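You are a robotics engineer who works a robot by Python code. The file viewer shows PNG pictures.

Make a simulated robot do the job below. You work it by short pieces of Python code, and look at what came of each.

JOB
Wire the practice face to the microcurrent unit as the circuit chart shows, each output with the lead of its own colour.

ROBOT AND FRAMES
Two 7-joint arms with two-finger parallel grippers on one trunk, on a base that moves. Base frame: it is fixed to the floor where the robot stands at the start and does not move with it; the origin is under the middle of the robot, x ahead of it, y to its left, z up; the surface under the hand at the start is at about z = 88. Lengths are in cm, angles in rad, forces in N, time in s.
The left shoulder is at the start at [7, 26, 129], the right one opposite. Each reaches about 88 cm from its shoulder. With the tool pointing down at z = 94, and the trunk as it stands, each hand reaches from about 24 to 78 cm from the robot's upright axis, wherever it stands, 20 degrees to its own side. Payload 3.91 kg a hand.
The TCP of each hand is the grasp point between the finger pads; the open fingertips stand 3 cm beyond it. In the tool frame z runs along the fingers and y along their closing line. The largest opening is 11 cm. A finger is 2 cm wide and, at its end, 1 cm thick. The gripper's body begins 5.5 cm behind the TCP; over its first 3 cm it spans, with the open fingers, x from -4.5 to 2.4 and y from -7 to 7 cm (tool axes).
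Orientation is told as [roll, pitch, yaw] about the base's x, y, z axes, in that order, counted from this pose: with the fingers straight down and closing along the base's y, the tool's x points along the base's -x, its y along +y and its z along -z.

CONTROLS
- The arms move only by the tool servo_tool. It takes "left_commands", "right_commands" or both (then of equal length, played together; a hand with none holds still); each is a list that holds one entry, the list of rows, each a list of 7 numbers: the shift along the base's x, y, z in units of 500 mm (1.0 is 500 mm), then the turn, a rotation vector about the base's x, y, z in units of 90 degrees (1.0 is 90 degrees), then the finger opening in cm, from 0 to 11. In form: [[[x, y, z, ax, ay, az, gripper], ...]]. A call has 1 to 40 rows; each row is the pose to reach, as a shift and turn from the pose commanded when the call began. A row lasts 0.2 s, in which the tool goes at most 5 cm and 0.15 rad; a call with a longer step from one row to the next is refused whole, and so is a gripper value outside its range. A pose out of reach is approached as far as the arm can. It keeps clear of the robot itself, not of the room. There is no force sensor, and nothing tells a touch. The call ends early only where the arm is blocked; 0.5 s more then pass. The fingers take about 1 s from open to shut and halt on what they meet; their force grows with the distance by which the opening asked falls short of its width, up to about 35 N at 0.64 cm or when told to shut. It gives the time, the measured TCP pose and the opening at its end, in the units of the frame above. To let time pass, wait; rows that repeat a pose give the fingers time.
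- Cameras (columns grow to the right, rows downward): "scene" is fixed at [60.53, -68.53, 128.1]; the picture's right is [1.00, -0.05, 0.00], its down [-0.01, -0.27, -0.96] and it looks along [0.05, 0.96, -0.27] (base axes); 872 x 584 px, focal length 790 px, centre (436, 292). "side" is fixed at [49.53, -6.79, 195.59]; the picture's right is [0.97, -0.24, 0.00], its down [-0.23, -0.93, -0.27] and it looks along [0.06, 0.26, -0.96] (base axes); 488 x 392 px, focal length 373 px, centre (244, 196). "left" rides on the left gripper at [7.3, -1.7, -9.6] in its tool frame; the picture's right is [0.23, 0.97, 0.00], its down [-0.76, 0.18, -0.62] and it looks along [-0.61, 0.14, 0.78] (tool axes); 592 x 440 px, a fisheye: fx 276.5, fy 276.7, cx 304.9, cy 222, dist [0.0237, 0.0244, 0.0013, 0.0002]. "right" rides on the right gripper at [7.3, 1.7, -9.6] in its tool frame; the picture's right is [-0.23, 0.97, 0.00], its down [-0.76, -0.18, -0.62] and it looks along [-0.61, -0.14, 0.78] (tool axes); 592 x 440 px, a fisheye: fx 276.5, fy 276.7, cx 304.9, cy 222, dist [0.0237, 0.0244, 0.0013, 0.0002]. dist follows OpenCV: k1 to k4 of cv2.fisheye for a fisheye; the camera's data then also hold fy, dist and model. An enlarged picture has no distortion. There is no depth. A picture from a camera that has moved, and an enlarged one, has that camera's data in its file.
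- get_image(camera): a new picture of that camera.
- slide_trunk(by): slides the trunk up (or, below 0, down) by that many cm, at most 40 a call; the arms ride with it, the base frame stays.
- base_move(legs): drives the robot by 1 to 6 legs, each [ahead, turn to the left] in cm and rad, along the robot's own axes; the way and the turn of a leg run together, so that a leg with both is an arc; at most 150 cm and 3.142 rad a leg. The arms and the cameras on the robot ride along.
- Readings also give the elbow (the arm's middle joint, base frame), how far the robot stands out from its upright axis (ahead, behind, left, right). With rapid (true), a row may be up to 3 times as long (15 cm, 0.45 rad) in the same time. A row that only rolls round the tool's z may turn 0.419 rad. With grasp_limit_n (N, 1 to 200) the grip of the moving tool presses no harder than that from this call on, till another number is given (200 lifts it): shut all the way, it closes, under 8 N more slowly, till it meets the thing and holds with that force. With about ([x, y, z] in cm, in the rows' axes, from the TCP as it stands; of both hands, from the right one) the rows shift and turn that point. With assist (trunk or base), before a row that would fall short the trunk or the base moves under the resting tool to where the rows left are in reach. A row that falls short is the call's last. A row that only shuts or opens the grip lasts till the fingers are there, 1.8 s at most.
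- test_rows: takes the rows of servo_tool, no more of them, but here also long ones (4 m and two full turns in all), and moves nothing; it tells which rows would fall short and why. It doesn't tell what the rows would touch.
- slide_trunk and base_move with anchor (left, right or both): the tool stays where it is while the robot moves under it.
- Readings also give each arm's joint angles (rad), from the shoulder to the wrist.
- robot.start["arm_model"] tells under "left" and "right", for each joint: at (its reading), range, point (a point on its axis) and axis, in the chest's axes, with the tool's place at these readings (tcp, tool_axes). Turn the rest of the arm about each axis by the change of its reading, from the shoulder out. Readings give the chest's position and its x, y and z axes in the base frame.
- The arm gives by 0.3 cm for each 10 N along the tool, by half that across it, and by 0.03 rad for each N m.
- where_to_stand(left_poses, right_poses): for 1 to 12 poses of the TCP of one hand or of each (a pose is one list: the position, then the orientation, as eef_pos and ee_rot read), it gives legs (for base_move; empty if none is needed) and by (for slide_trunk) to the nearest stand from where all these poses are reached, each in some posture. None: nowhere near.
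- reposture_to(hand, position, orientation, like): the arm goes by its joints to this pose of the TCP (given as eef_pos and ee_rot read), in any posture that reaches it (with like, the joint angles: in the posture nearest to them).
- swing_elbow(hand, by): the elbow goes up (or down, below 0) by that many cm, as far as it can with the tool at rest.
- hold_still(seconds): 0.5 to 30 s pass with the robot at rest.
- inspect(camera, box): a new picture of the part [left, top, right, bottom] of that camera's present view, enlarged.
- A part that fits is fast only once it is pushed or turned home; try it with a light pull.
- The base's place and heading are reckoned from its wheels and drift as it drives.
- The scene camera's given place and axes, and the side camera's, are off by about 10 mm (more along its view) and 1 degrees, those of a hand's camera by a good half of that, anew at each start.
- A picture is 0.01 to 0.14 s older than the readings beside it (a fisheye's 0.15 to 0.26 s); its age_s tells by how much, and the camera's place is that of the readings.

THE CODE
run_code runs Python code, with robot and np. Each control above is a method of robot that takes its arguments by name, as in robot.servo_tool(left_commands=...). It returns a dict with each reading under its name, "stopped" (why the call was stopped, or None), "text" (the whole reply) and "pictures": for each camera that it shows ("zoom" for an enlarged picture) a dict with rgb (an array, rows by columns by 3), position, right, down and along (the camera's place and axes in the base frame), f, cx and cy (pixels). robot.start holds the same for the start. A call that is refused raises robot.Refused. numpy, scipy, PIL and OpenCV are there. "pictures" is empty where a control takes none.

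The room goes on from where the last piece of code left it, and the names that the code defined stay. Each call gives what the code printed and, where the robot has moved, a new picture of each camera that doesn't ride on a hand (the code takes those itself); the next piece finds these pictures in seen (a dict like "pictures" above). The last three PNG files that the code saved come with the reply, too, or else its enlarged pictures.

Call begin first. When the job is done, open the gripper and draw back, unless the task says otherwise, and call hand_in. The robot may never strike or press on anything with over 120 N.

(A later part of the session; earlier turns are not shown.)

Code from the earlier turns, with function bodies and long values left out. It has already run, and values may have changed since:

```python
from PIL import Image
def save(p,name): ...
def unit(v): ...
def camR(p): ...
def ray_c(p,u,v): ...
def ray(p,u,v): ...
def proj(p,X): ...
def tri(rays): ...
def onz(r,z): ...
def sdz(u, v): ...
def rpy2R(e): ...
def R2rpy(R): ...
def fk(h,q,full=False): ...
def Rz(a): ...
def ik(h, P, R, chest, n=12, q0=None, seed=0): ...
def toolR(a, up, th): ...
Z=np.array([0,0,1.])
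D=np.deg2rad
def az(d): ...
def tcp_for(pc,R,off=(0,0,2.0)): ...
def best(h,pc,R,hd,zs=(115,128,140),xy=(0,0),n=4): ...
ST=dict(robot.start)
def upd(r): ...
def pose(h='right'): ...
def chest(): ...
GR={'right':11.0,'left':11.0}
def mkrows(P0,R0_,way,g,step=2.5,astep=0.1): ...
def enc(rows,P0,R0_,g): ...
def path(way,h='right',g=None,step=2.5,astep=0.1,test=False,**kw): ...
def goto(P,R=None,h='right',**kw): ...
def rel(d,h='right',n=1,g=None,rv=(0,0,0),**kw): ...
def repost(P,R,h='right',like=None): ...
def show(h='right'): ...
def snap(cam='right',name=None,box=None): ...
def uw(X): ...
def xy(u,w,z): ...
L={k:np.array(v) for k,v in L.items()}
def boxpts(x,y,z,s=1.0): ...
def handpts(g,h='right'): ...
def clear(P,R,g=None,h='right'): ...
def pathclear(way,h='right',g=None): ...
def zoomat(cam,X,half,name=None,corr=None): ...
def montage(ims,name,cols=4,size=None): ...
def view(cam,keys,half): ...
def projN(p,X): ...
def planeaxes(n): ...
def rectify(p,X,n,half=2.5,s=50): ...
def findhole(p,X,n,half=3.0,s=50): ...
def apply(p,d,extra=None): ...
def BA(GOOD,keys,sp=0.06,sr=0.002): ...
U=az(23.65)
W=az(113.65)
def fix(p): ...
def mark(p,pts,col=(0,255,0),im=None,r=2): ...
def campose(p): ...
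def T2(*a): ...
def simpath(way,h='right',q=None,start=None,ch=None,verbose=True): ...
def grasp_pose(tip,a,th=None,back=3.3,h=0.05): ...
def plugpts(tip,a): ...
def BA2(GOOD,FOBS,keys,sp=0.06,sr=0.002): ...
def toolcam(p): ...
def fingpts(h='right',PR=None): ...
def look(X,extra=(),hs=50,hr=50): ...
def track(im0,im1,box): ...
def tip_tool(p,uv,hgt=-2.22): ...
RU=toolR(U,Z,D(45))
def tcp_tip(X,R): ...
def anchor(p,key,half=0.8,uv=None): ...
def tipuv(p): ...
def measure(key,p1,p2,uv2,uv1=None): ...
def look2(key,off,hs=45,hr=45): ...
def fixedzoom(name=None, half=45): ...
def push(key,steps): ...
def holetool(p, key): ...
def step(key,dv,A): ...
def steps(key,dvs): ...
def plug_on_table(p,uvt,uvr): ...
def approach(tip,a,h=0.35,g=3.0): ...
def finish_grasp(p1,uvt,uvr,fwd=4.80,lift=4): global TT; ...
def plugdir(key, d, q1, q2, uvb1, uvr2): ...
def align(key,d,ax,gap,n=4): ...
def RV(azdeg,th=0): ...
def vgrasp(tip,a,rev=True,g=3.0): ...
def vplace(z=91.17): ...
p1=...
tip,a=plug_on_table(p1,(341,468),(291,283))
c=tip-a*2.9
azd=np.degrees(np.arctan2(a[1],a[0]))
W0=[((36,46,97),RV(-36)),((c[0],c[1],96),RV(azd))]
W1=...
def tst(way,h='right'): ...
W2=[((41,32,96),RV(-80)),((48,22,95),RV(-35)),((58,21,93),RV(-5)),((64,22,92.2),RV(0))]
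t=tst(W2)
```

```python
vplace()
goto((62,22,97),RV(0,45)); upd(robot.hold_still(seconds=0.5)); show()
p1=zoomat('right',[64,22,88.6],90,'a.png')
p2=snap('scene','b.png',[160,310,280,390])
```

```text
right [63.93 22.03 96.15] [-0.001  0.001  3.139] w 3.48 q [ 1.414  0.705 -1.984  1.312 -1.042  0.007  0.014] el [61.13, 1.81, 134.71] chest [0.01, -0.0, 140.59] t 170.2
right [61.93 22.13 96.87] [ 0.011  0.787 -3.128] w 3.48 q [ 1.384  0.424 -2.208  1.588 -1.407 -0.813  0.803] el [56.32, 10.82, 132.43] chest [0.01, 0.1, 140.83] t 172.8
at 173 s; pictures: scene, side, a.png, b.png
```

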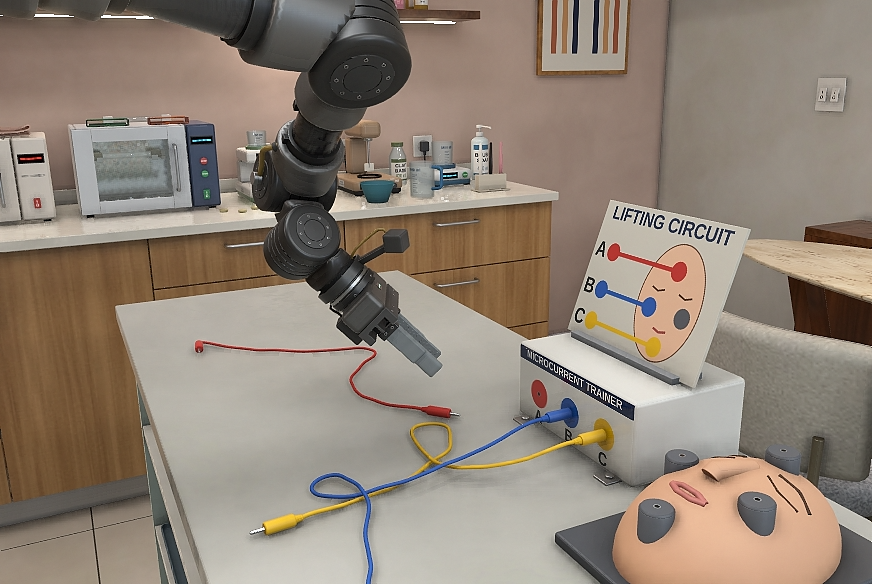

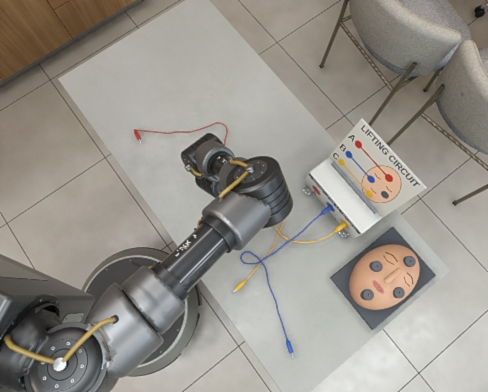

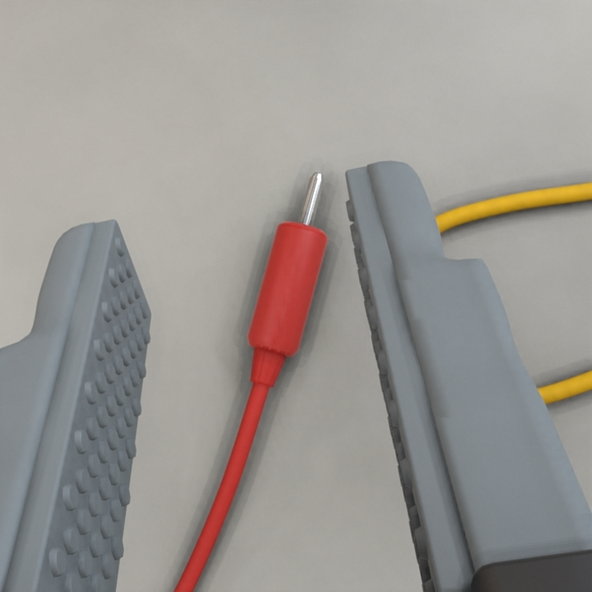

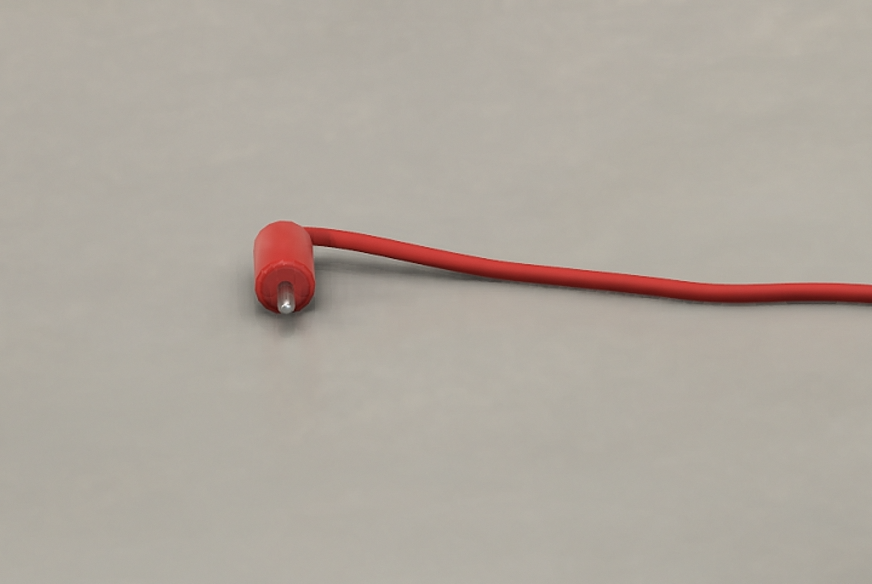

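```python
tip,a=plug_on_table(p1,(318,173),(263,383))
def approach(tip,a,h=0.35,g=3.0):
    Pg,Rg=grasp_pose(tip,a,h=h); Wy=[(Pg+Z*2.5,Rg),(Pg,Rg)]
    t=tst(Wy); assert 'every row' in t,t
    goto(*Wy[0],g=g); goto(*Wy[1],step=0.8); upd(robot.hold_still(seconds=0.5)); show()
    X=tip-a*2.5; p1=zoomat('right',X,58); Image.fromarray(mark(p1,plugpts(tip,a))).save('a.png')
    p2=zoomat('scene',X,50,'b.png'); return p1,p2
p1,p2=approach(tip,a)
```

```text
tip [66.928 20.696 88.62 ] len 5.136384679371109 az -24.24052323930294
right [62.57 22.71 90.99] [-0.004  0.785  2.72 ] w 2.98 q [ 1.269  0.211 -2.278  1.077 -1.356 -0.468  0.929] el [49.99, 15.53, 127.65] chest [0.03, 0.03, 140.62] t 176.0
at 176 s; pictures: scene, side, a.png, b.png
```

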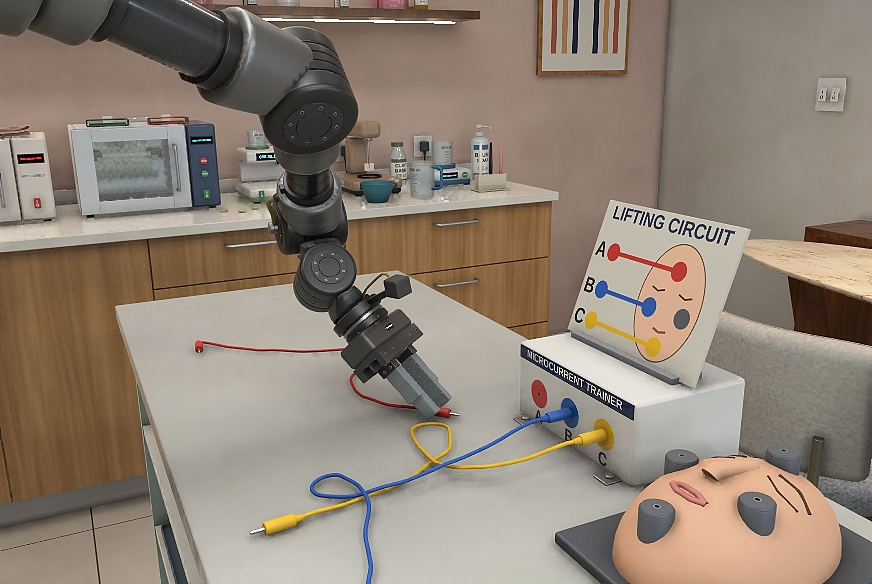

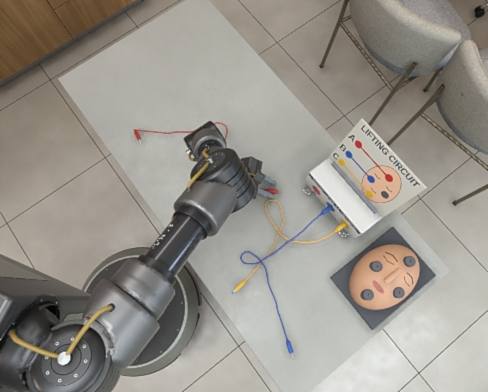

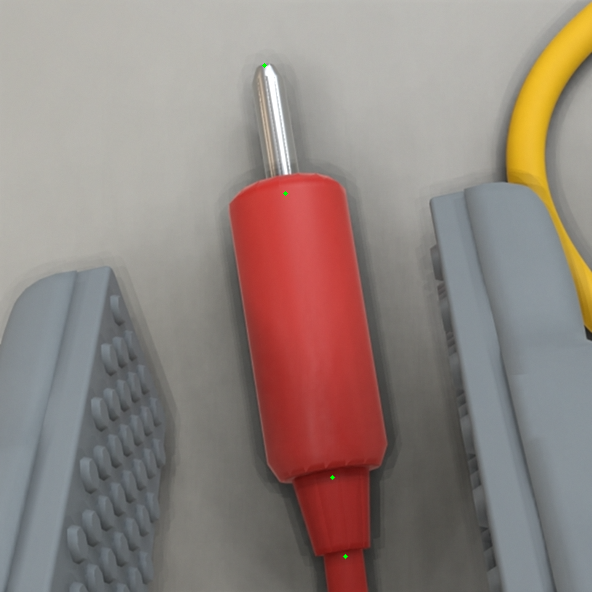

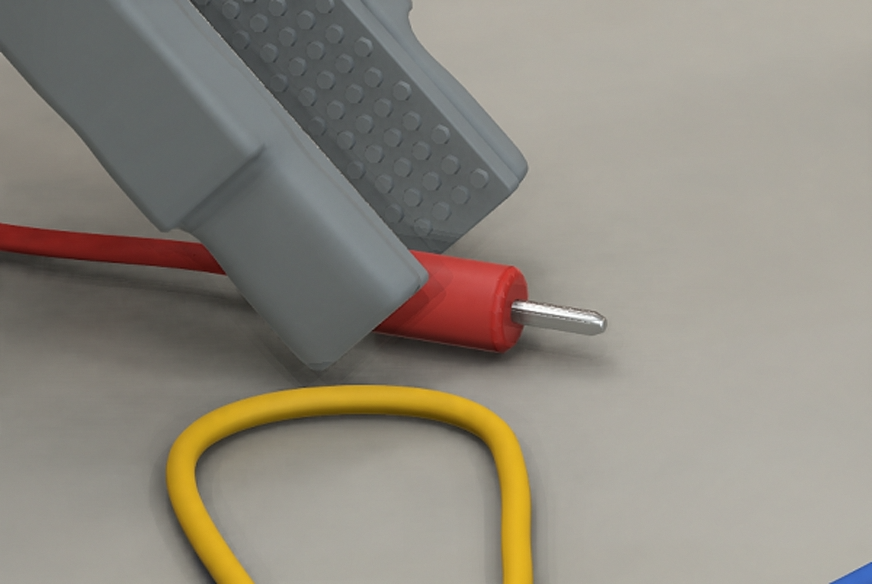

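```python
p3=finish_grasp(p1,(267,64),(343,552))
Wy=[((66,16,96),RV(10,45)),(tcp_tip(L['A']-U*2,RU),RU)]
print(pathclear(Wy,g=1.1)); t=tst(Wy); print(t)
if 'every row' in t:
    path(Wy); upd(robot.hold_still(seconds=0.5)); show()
    p1,p2=look2('A',-U*3,hs=55,hr=75)
```

```text
z 90.99 91.03051507191242 len 5.163037039733382 tip fwd 4.882860761311787 lat 0.1308731514143046 yaw 0.8446876852458871
move [ 0.022 -0.153 -0.15 ] [-0.    -0.    -0.015]
right [62.59 22.55 90.9 ] [-0.003  0.787  2.705] w 1.06 q [ 1.264  0.211 -2.276  1.063 -1.358 -0.463  0.93 ] el [50.23, 15.87, 127.41] chest [0.03, 0.02, 140.62] t 179.1
right [62.8  22.58 95.09] [-0.003  0.787  2.705] w 1.06 q [ 1.346  0.258 -2.238  1.208 -1.452 -0.466  0.993] el [52.03, 15.29, 130.49] chest [0.03, 0.01, 140.62] t 180.3
{'fing': (3.4, 'table'), 'body': (6.9, 'table'), 'cam': (12.1, 'chart1')}
every row is in reach (7 rows)
right [69.97 15.64 94.06] [ 0.001  0.786 -2.735] w 1.06 q [ 1.421  0.852 -2.442  1.696 -0.297 -0.955 -0.424] el [62.33, -4.46, 134.15] chest [0.05, 0.11, 140.57] t 183.3
pred tip 285.28998401629156 260.11294493810334
at 183 s; pictures: scene, side, c.png, a.png, b.png
```

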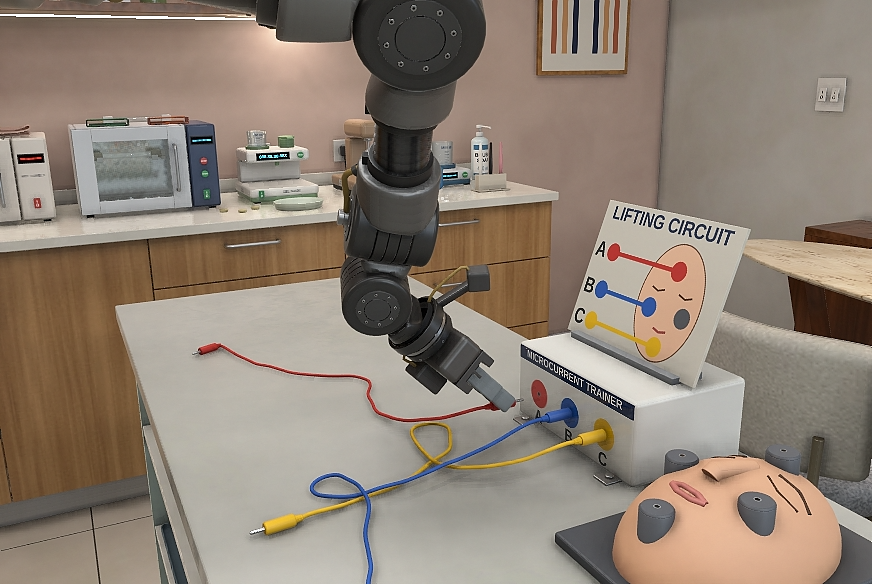

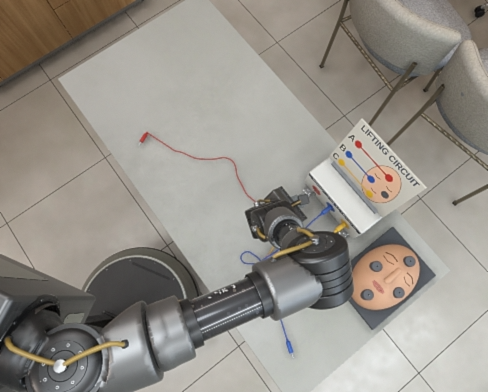

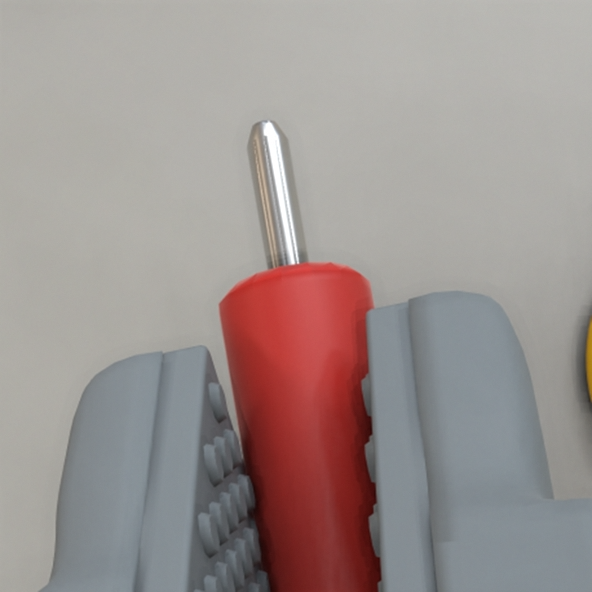

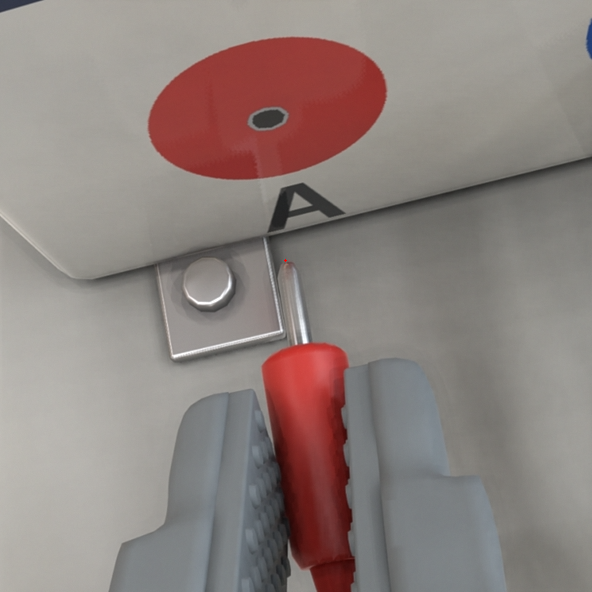

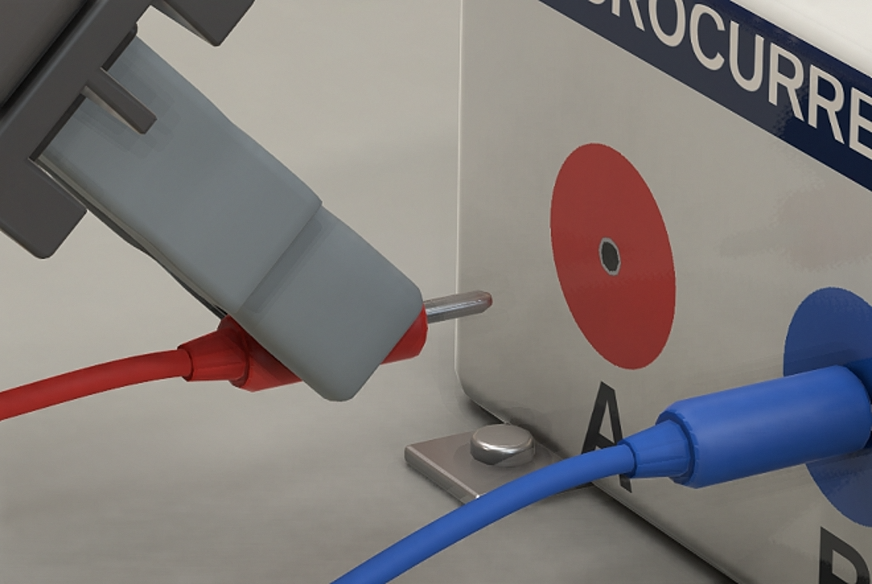

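```python
TT=tip_tool(p1,(288,262),-2.27)
d,q1,q2=measure('A',p1,p2,(490,300),(288,262))
ax=plugdir('A',d,q1,q2,(300,345),(186,364))
align('A',d,ax,0.3)
p1,p2=look2('A',-U*1.0)
```

```text
hole in right [267.7 118.6] score 0.51 shift [-0.001  0.059  0.019]
  hole in scene [609.3 256.1] score 0.55 shift [-0.005  0.001 -0.001]
  tip px [288 262] tip-hole (u,w,z) [-2.031  0.112 -0.354] resid [0.006 0.006]
  axis (u,w,z) [ 0.999 -0.034  0.013] len 5.091867927097925
turn deg [-0.292  0.666  1.974] move [ 1.761 -0.276  0.415]
right [71.66 16.08 94.37] [ 0.    0.78 -2.7 ] w 1.06 q [ 1.389  0.913 -2.347  1.658 -0.253 -0.883 -0.585] el [62.6, -6.6, 133.59] chest [-0.01, 0.0, 140.24] t 185.0
pred tip 294.5051510210381 232.09242188311845
at 185 s; pictures: scene, side, a.png, b.png
```

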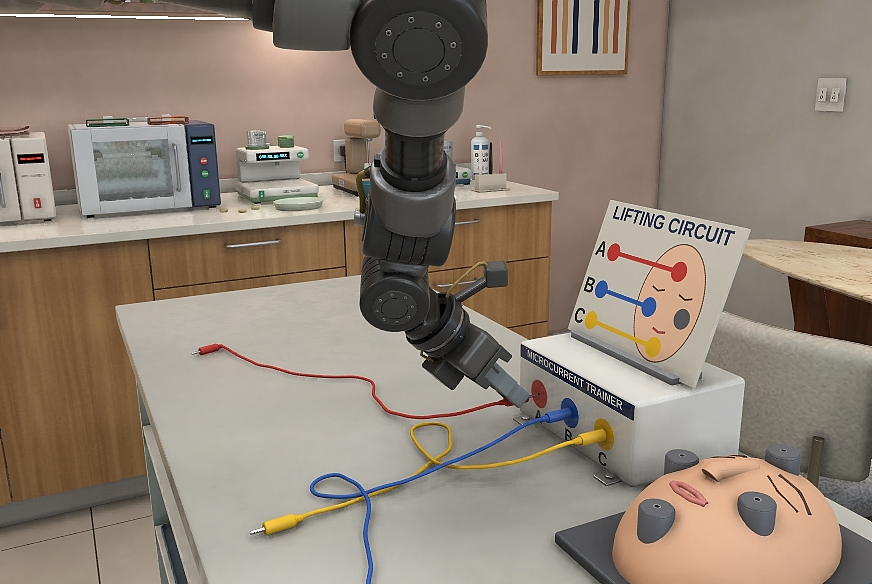

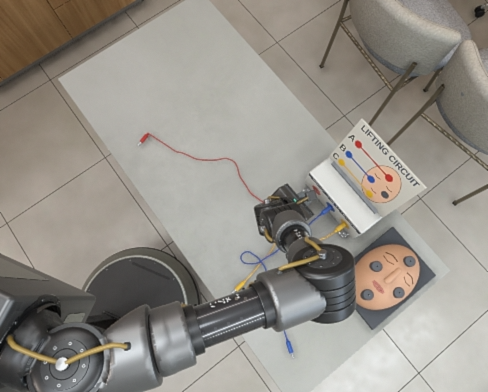

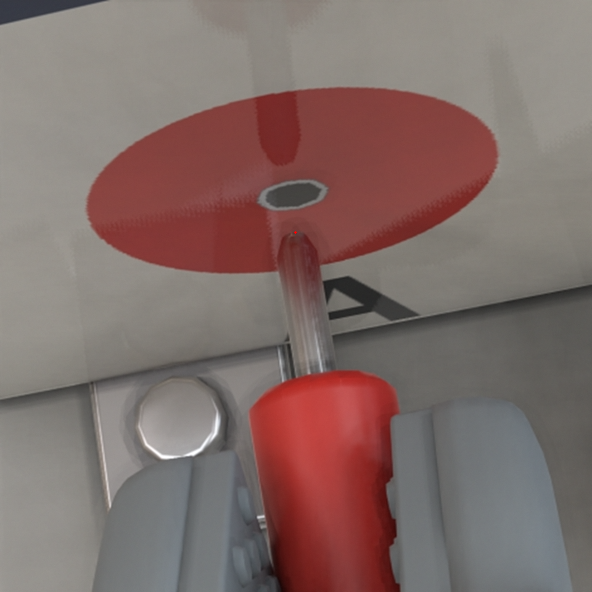

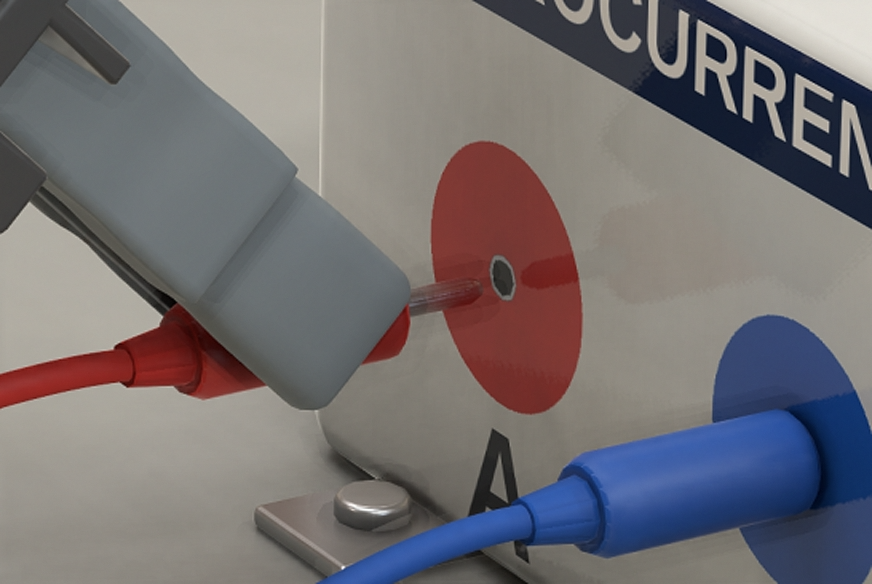

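```python
d,q1,q2=measure('A',p1,p2,(481,288))
ax=plugdir('A',d,q1,q2,(314,374),(126,366))
lat=d-U*(d@U)
steps('A',[-lat*0.85-U*(d@U+0.08),U*0.5,U*0.5-Z*0.05])
```

```text
hole in right [292.6 194.9] score 0.41 shift [0.029 0.023 0.017]
  hole in scene [502.2 277.5] score 0.52 shift [-0.011  0.002  0.   ]
  tip px [294.5 232.1] tip-hole (u,w,z) [-0.283  0.041 -0.101] resid [0. 0.]
  axis (u,w,z) [ 1.    -0.003  0.006] len 5.087017105721157
[ 0.203 -0.035  0.086] tip-hole [-0.307 -0.066  0.193] [-0.088 -0.127  0.282] rot [0.0, 0.78, -2.7] w 1.06
[ 0.5 -0.   0. ] tip-hole [ 0.312 -0.113  0.345] [ 0.228 -0.093  0.034] rot [-0.005, 0.768, -2.696] w 1.06
[ 0.5  -0.   -0.05] tip-hole [ 0.611 -0.123  0.223] [ 0.756 -0.161  0.203] rot [-0.003, 0.772, -2.695] w 1.06
at 190 s; pictures: scene, side, a.png, b.png
```

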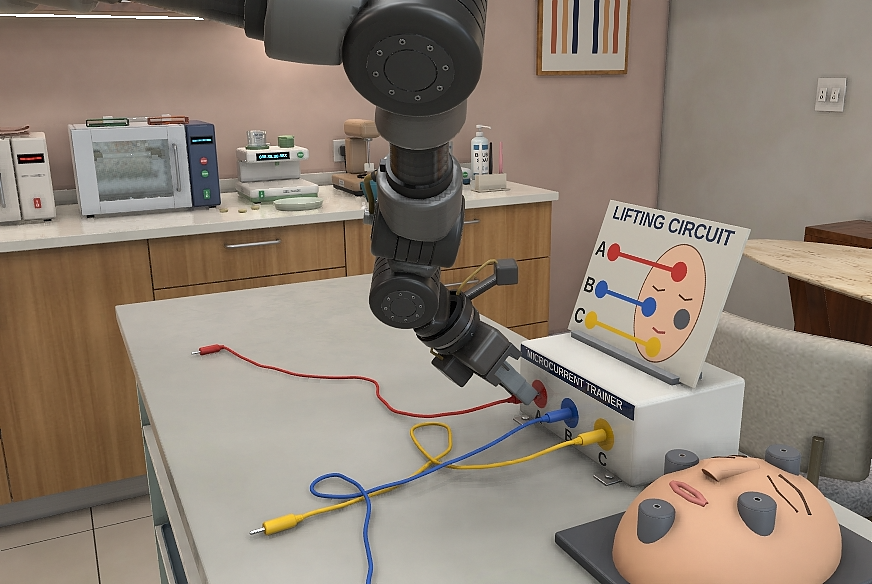

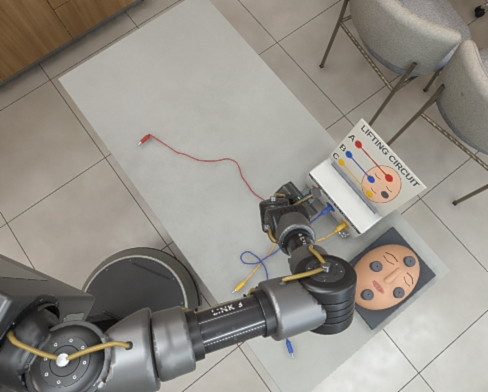

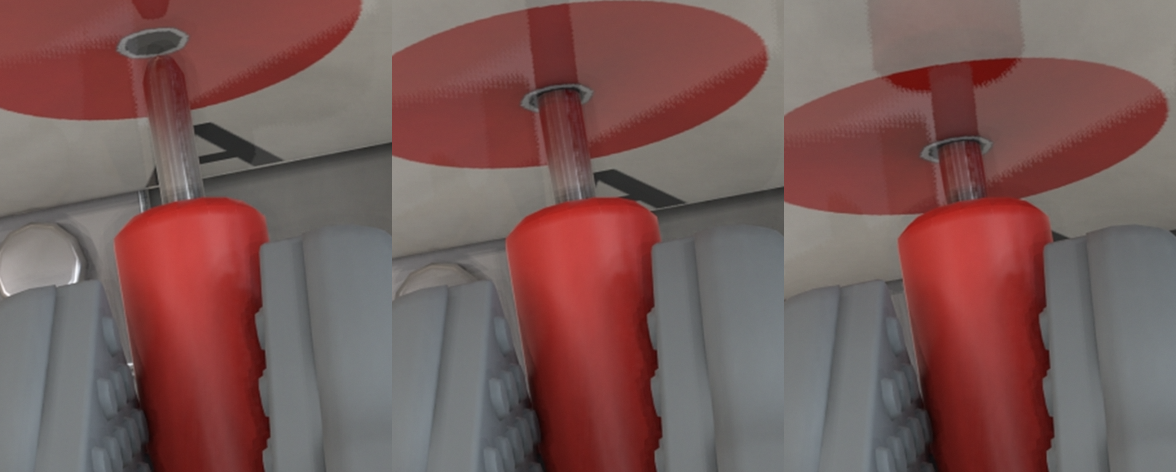

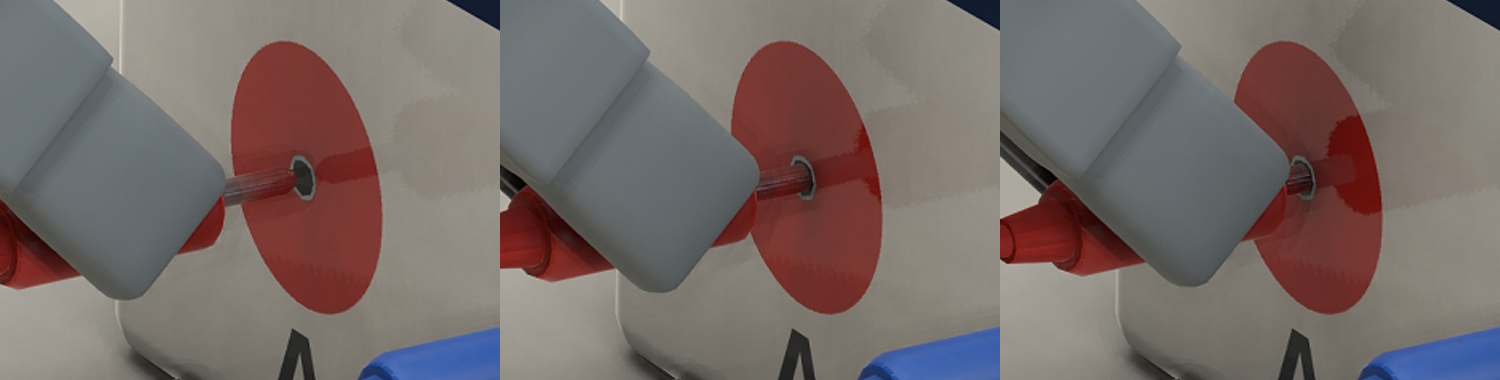

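```python
steps('A',[U*0.35-Z*0.08+W*0.06,U*0.3-Z*0.04,U*0.28-Z*0.04])
```

```text
[ 0.35  0.06 -0.08] tip-hole [ 0.715 -0.099  0.269] [ 0.798 -0.114  0.133] rot [-0.003, 0.772, -2.695] w 1.06
[ 0.3   0.   -0.04] tip-hole [ 0.813 -0.07   0.221] [ 0.89  -0.074  0.104] rot [-0.002, 0.77, -2.695] w 1.06
[ 0.28 -0.   -0.04] tip-hole [1.238 0.042 0.238] [ 1.392 -0.16   0.113] rot [-0.003, 0.772, -2.696] w 1.06
at 193 s; pictures: scene, side, a.png, b.png
```

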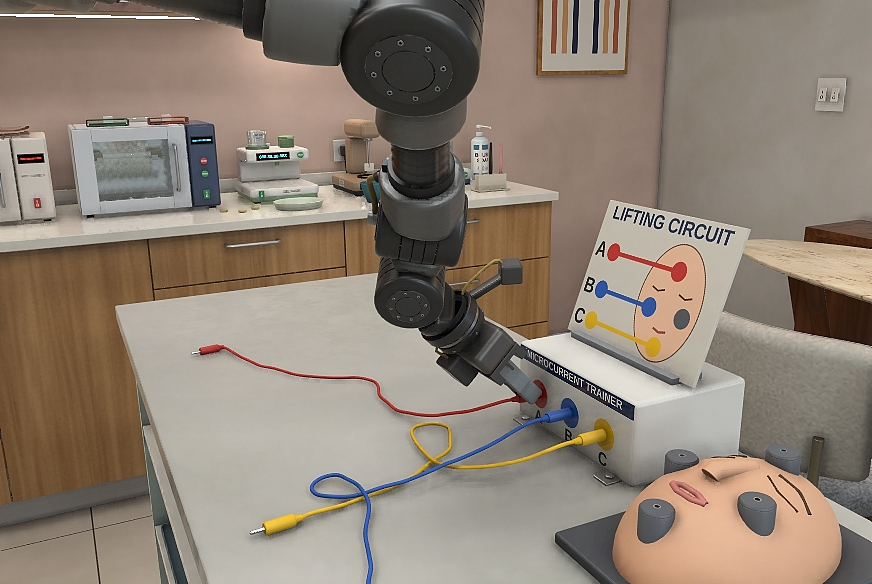

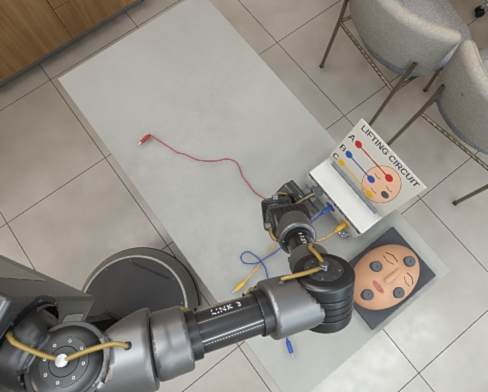

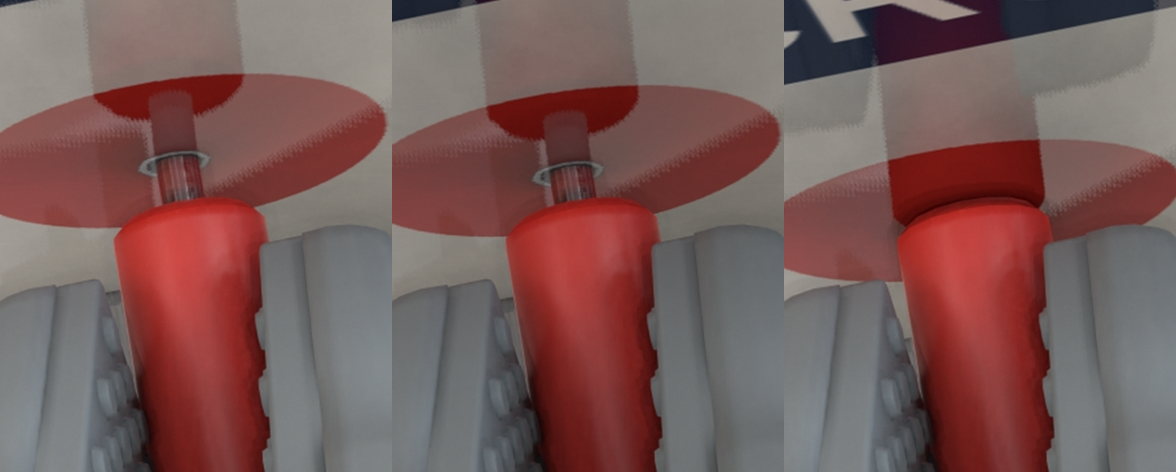

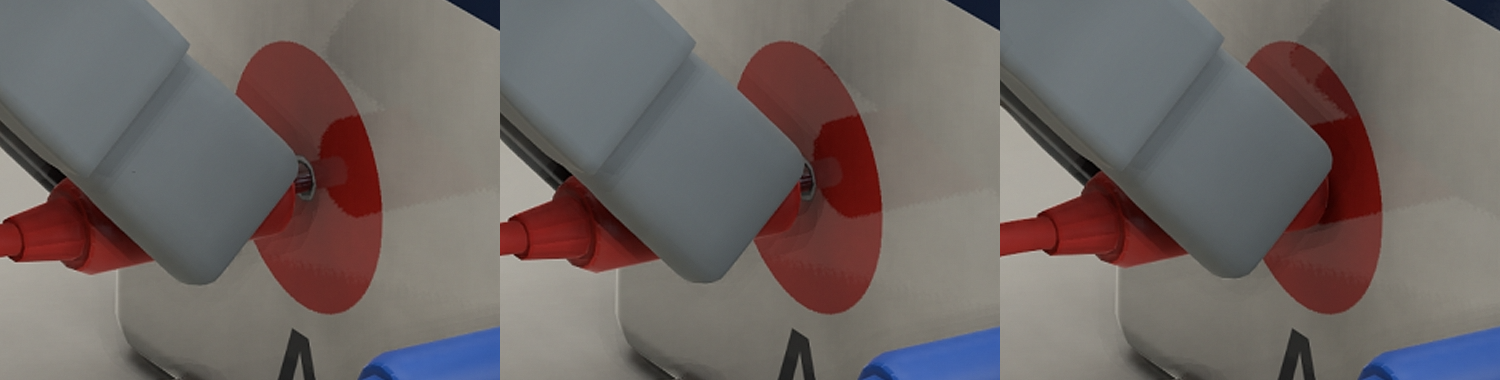

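```python
steps('A',[U*0.12,-U*0.57+Z*0.13,-U*0.15])
rel(U*0.15,n=2); rel([0,0,0],g=3.0,n=2); P,R=pose()
rel(-R[:,2]*3+Z*1,n=4); rel(-U*2+Z*3,n=3); show()
p2=zoomat('scene',L['B']-U*1.5,70,'c.png')
```

```text
[ 0.12 -0.    0.  ] tip-hole [1.244 0.043 0.24 ] [ 1.396 -0.155  0.114] rot [-0.003, 0.77, -2.694] w 1.06
[-0.57 -0.    0.13] tip-hole [1.303 0.041 0.221] [ 1.405 -0.151  0.132] rot [-0.004, 0.78, -2.698] w 1.06
[-0.15 -0.   -0.  ] tip-hole [1.294 0.038 0.22 ] [ 1.401 -0.155  0.122] rot [-0.005, 0.78, -2.698] w 1.06
right [ 69.39  14.98 100.76] [ 0.     0.77  -2.695] w 2.95 q [ 1.393  1.07  -2.103  1.88  -0.511 -0.979 -0.592] el [62.56, -12.16, 135.48] chest [0.05, 0.04, 140.71] t 201.0
at 201 s; pictures: scene, side, a.png, b.png, c.png
```

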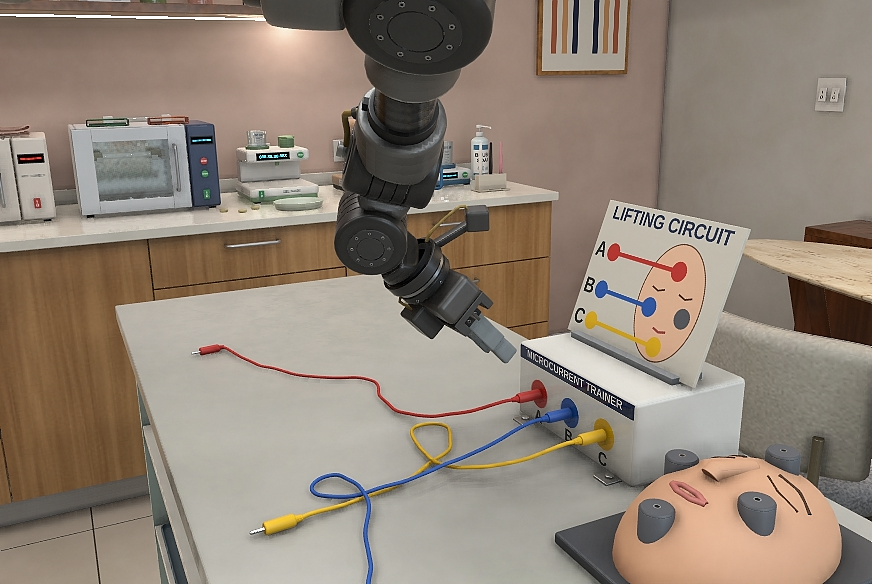

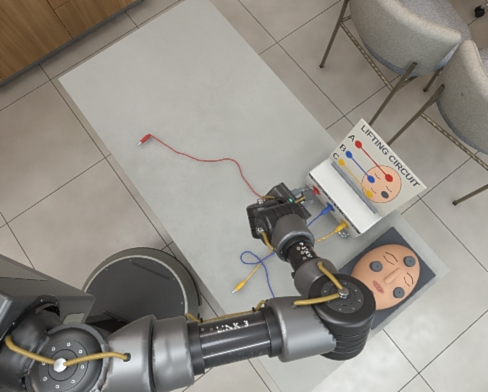

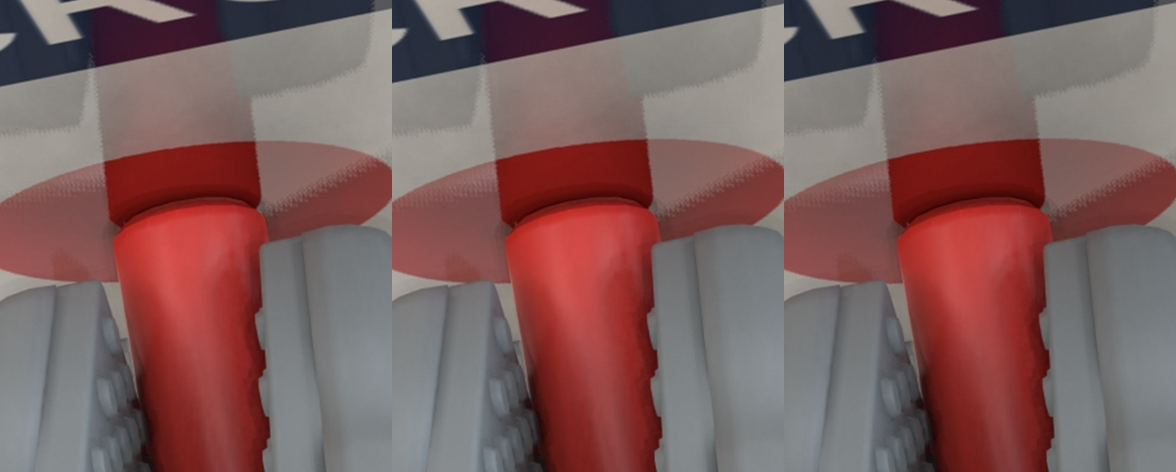

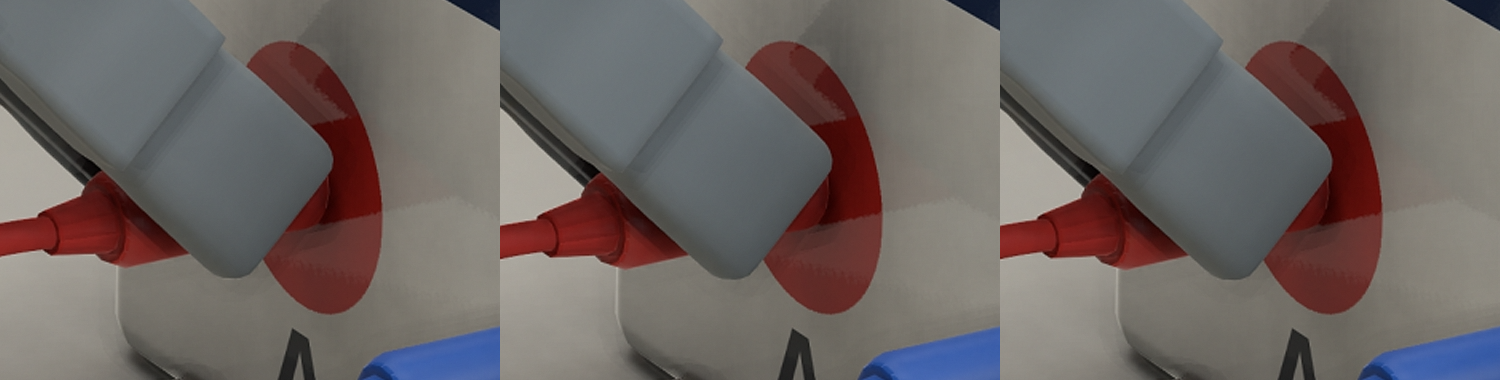

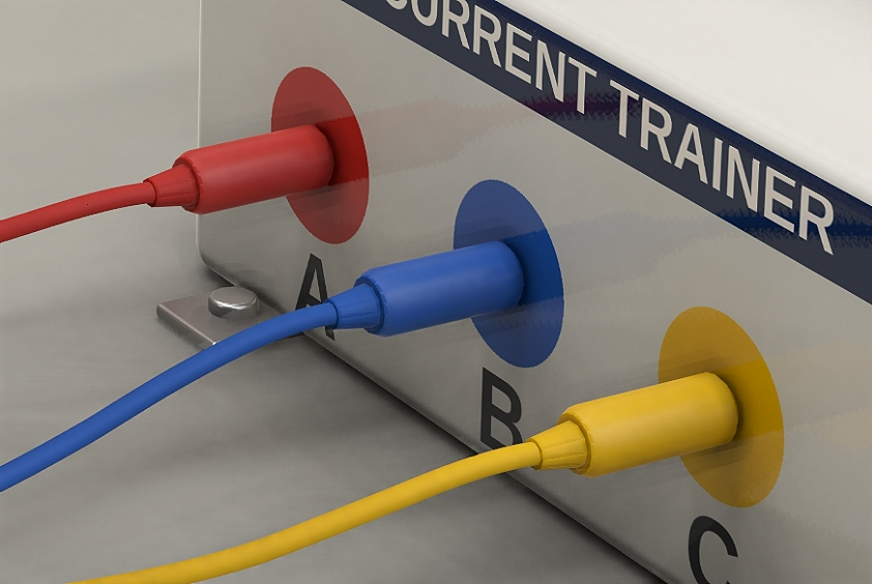

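```python
Wy=[((55,28,103),RV(30,20)),((31.5,47.5,97),RV(35))]
t=tst(Wy); print(t)
if 'every row' in t:
    path(Wy); upd(robot.hold_still(seconds=0.5)); show(); p1=zoomat('right',[31.5,47.5,88.6],90,'a.png')
p2=snap('scene','b.png',[160,310,280,390])
```

```text
every row is in reach (13 rows)
right [31.49 47.53 96.86] [ 0.001 -0.001 -2.532] w 2.95 q [ 1.337 -0.244 -1.883  0.7   -1.236  0.042 -0.248] el [35.66, 25.87, 131.43] chest [0.09, 0.06, 140.58] t 206.2
at 206 s; pictures: scene, side, a.png, b.png
```

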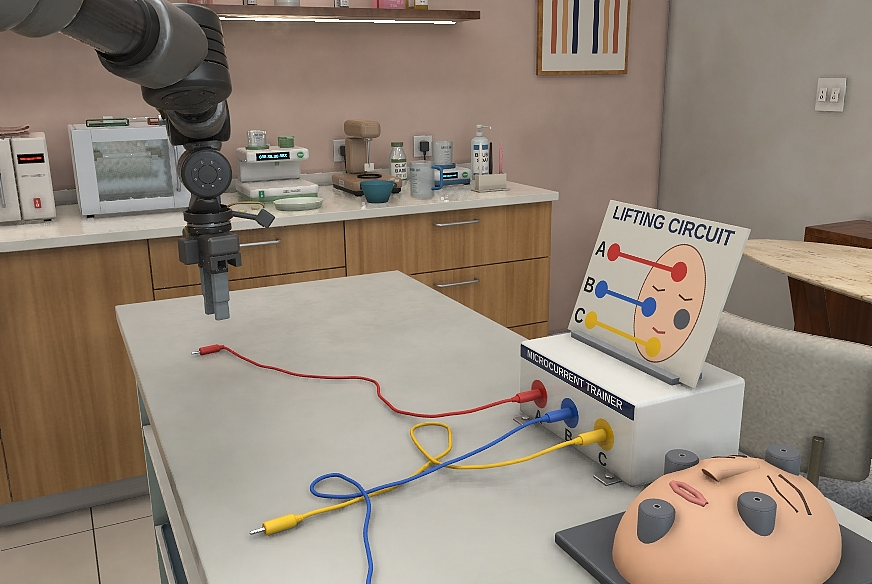

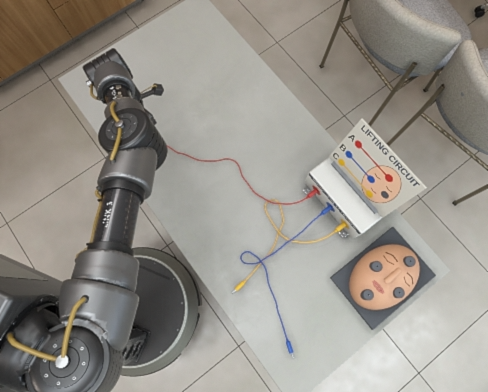

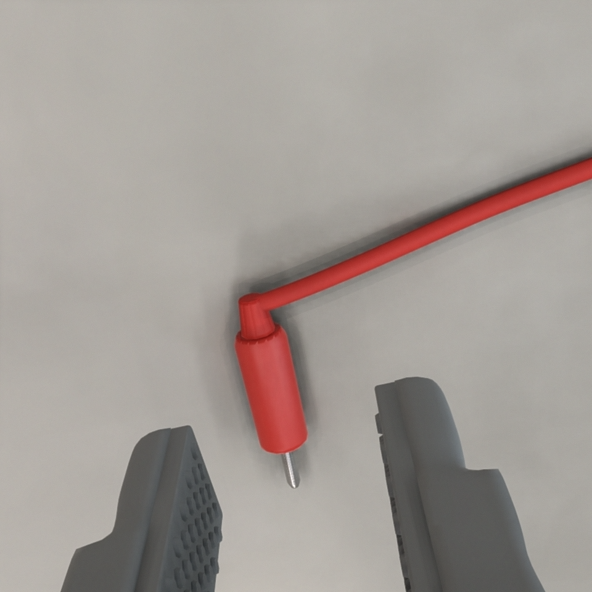

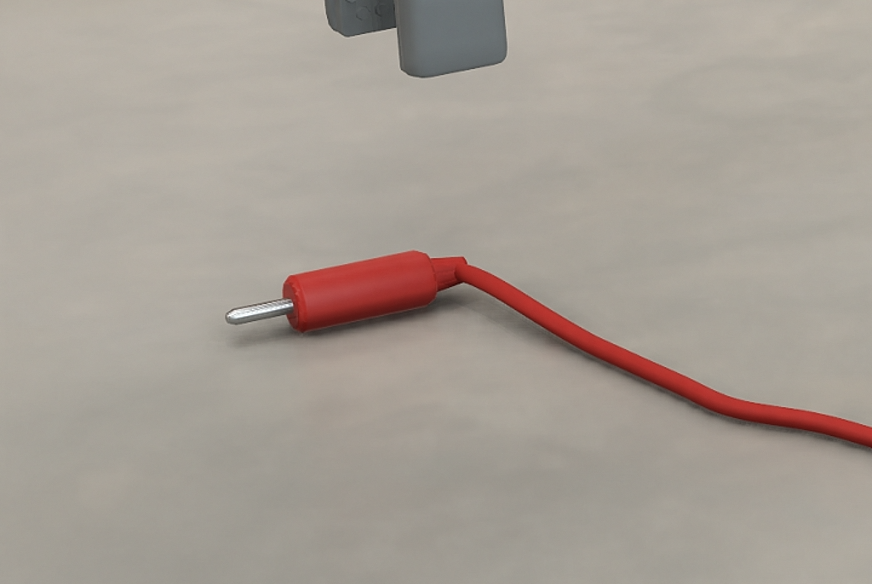

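```python
tip,a=plug_on_table(p1,(295,488),(252,299))
vgrasp(tip,a,rev=True)
Wy=[((36,35,96),RV(32)),((43,19,95),RV(28)),((43.5,15,92.5),RV(28))]
t=tst(Wy); print(t)
if 'every row' in t and ST['right_gripper_width']>0.8: path(Wy); show(); p1=snap('right','b.png')
```

```text
tip [27.378 45.798 88.62 ] len 5.1844092366695245 az -147.38669313325556
right [29.89 47.44 91.23] [ 0.009  0.002 -2.577] w 1.02 q [ 1.201 -0.4   -2.037  0.356 -1.145  0.155 -0.318] el [29.4, 25.72, 127.01] chest [-0.0, 0.06, 140.57] t 210.6
every row is in reach (11 rows)
right [43.69 14.89 92.7 ] [-0.008 -0.003 -2.646] w 1.02 q [ 1.213  0.707 -1.92   1.983 -1.117 -0.473  0.093] el [59.8, 0.44, 129.03] chest [0.04, 0.11, 140.66] t 215.2
at 215 s; pictures: scene, side, a.png, b.png
```

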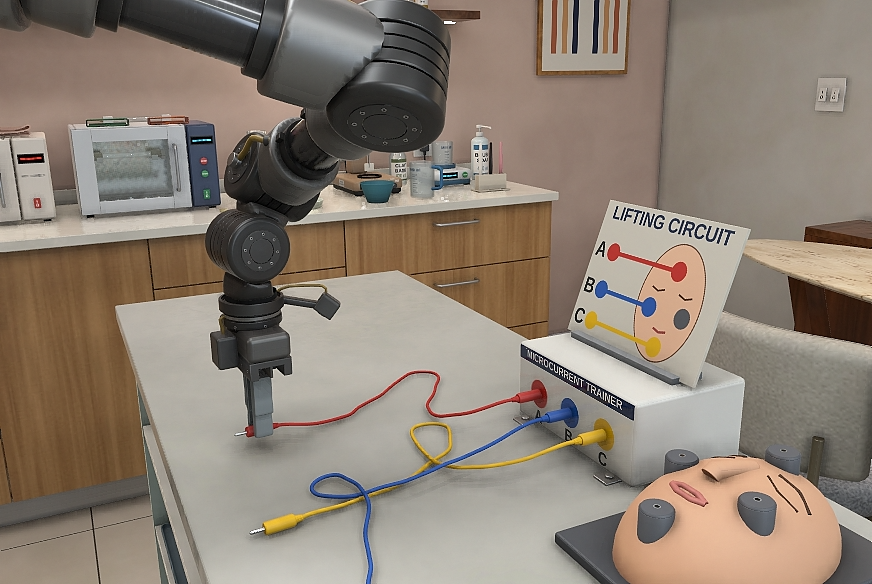

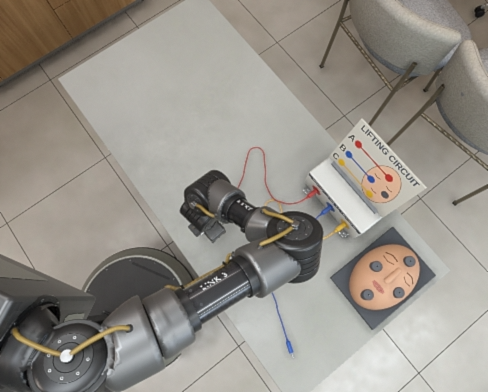

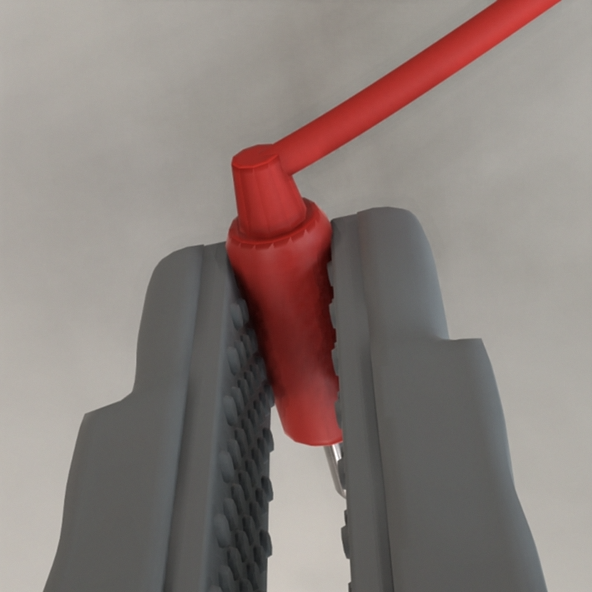

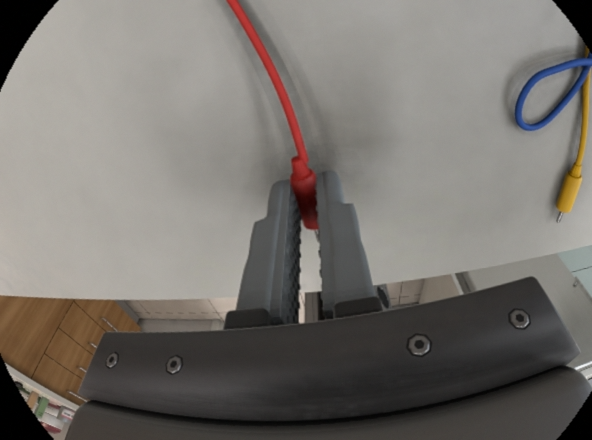

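```python
P,R=pose(); rel([0,0,91.15-P[2]],n=4); upd(robot.hold_still(seconds=1)); rel([0,0,0],g=1.5,n=3); rel([0,0,0],g=2.2,n=3); rel([0,0,0],g=3.5,n=3)
p1=snap('right','a.png'); rel([0,0,5],n=4); show(); p1=snap('right','b.png')
```

```text
right [43.71 14.94 95.99] [-0.004 -0.005 -2.647] w 3.53 q [ 1.274  0.723 -1.892  2.07  -1.201 -0.436  0.18 ] el [60.52, 0.62, 130.79] chest [-0.11, 0.12, 140.58] t 221.8
at 222 s; pictures: scene, side, a.png, b.png
```

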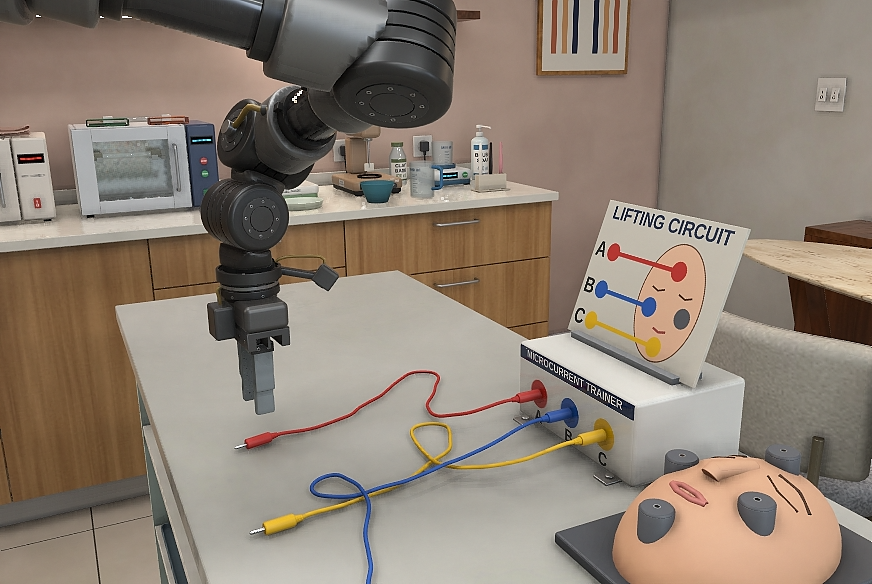

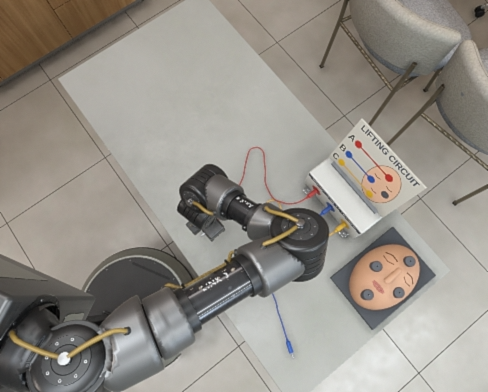

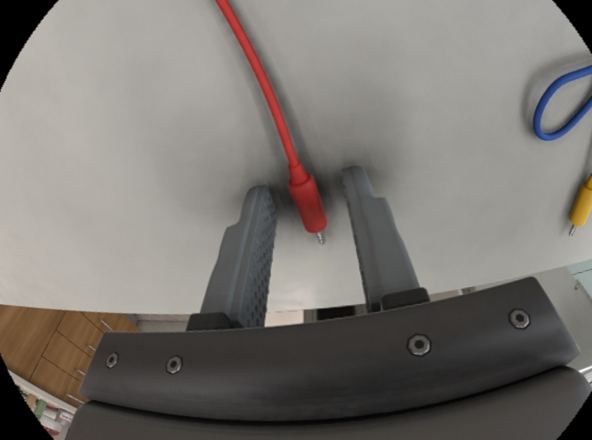

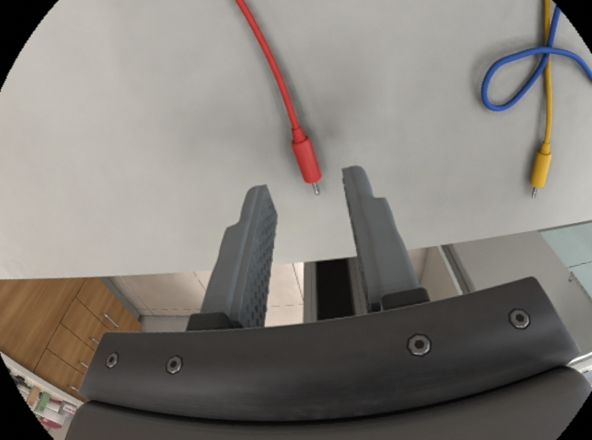

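```python
p1=zoomat('right',[43.5,15,88.6],70,'a.png')
tip,a=plug_on_table(p1 if False else snap('right'),(318,195),(297,129))
def RF(azd,th=45): return toolR(-Z,-az(azd),D(th))
azd=np.degrees(np.arctan2(a[1],a[0]))
Pg,Rg=grasp_pose(tip,a,h=4)
Wy=[((50,12,98),RV(-60)),((50,14,98),RV(azd,10)),(Pg,Rg)]
t=tst(Wy); print(t); print(pathclear(Wy))
if 'every row' in t:
    path(Wy); upd(robot.hold_still(seconds=0.5)); show(); p1=zoomat('right',tip-a*2.5,70,'a.png')
```

```text
tip [40.876 13.543 88.62 ] len 4.921010165246958 az -148.93102904601702
every row is in reach (29 rows)
{'fing': (4.0, 'table'), 'body': (7.5, 'table'), 'cam': (17.1, 'table')}
right [44.79 16.04 94.9 ] [0.006 0.785 0.549] w 3.53 q [ 1.276  0.539 -1.991  1.292 -1.288  0.625  2.655] el [57.89, 6.47, 129.41] chest [-0.09, 0.06, 140.4] t 231.1
at 231 s; pictures: scene, side, a.png
```

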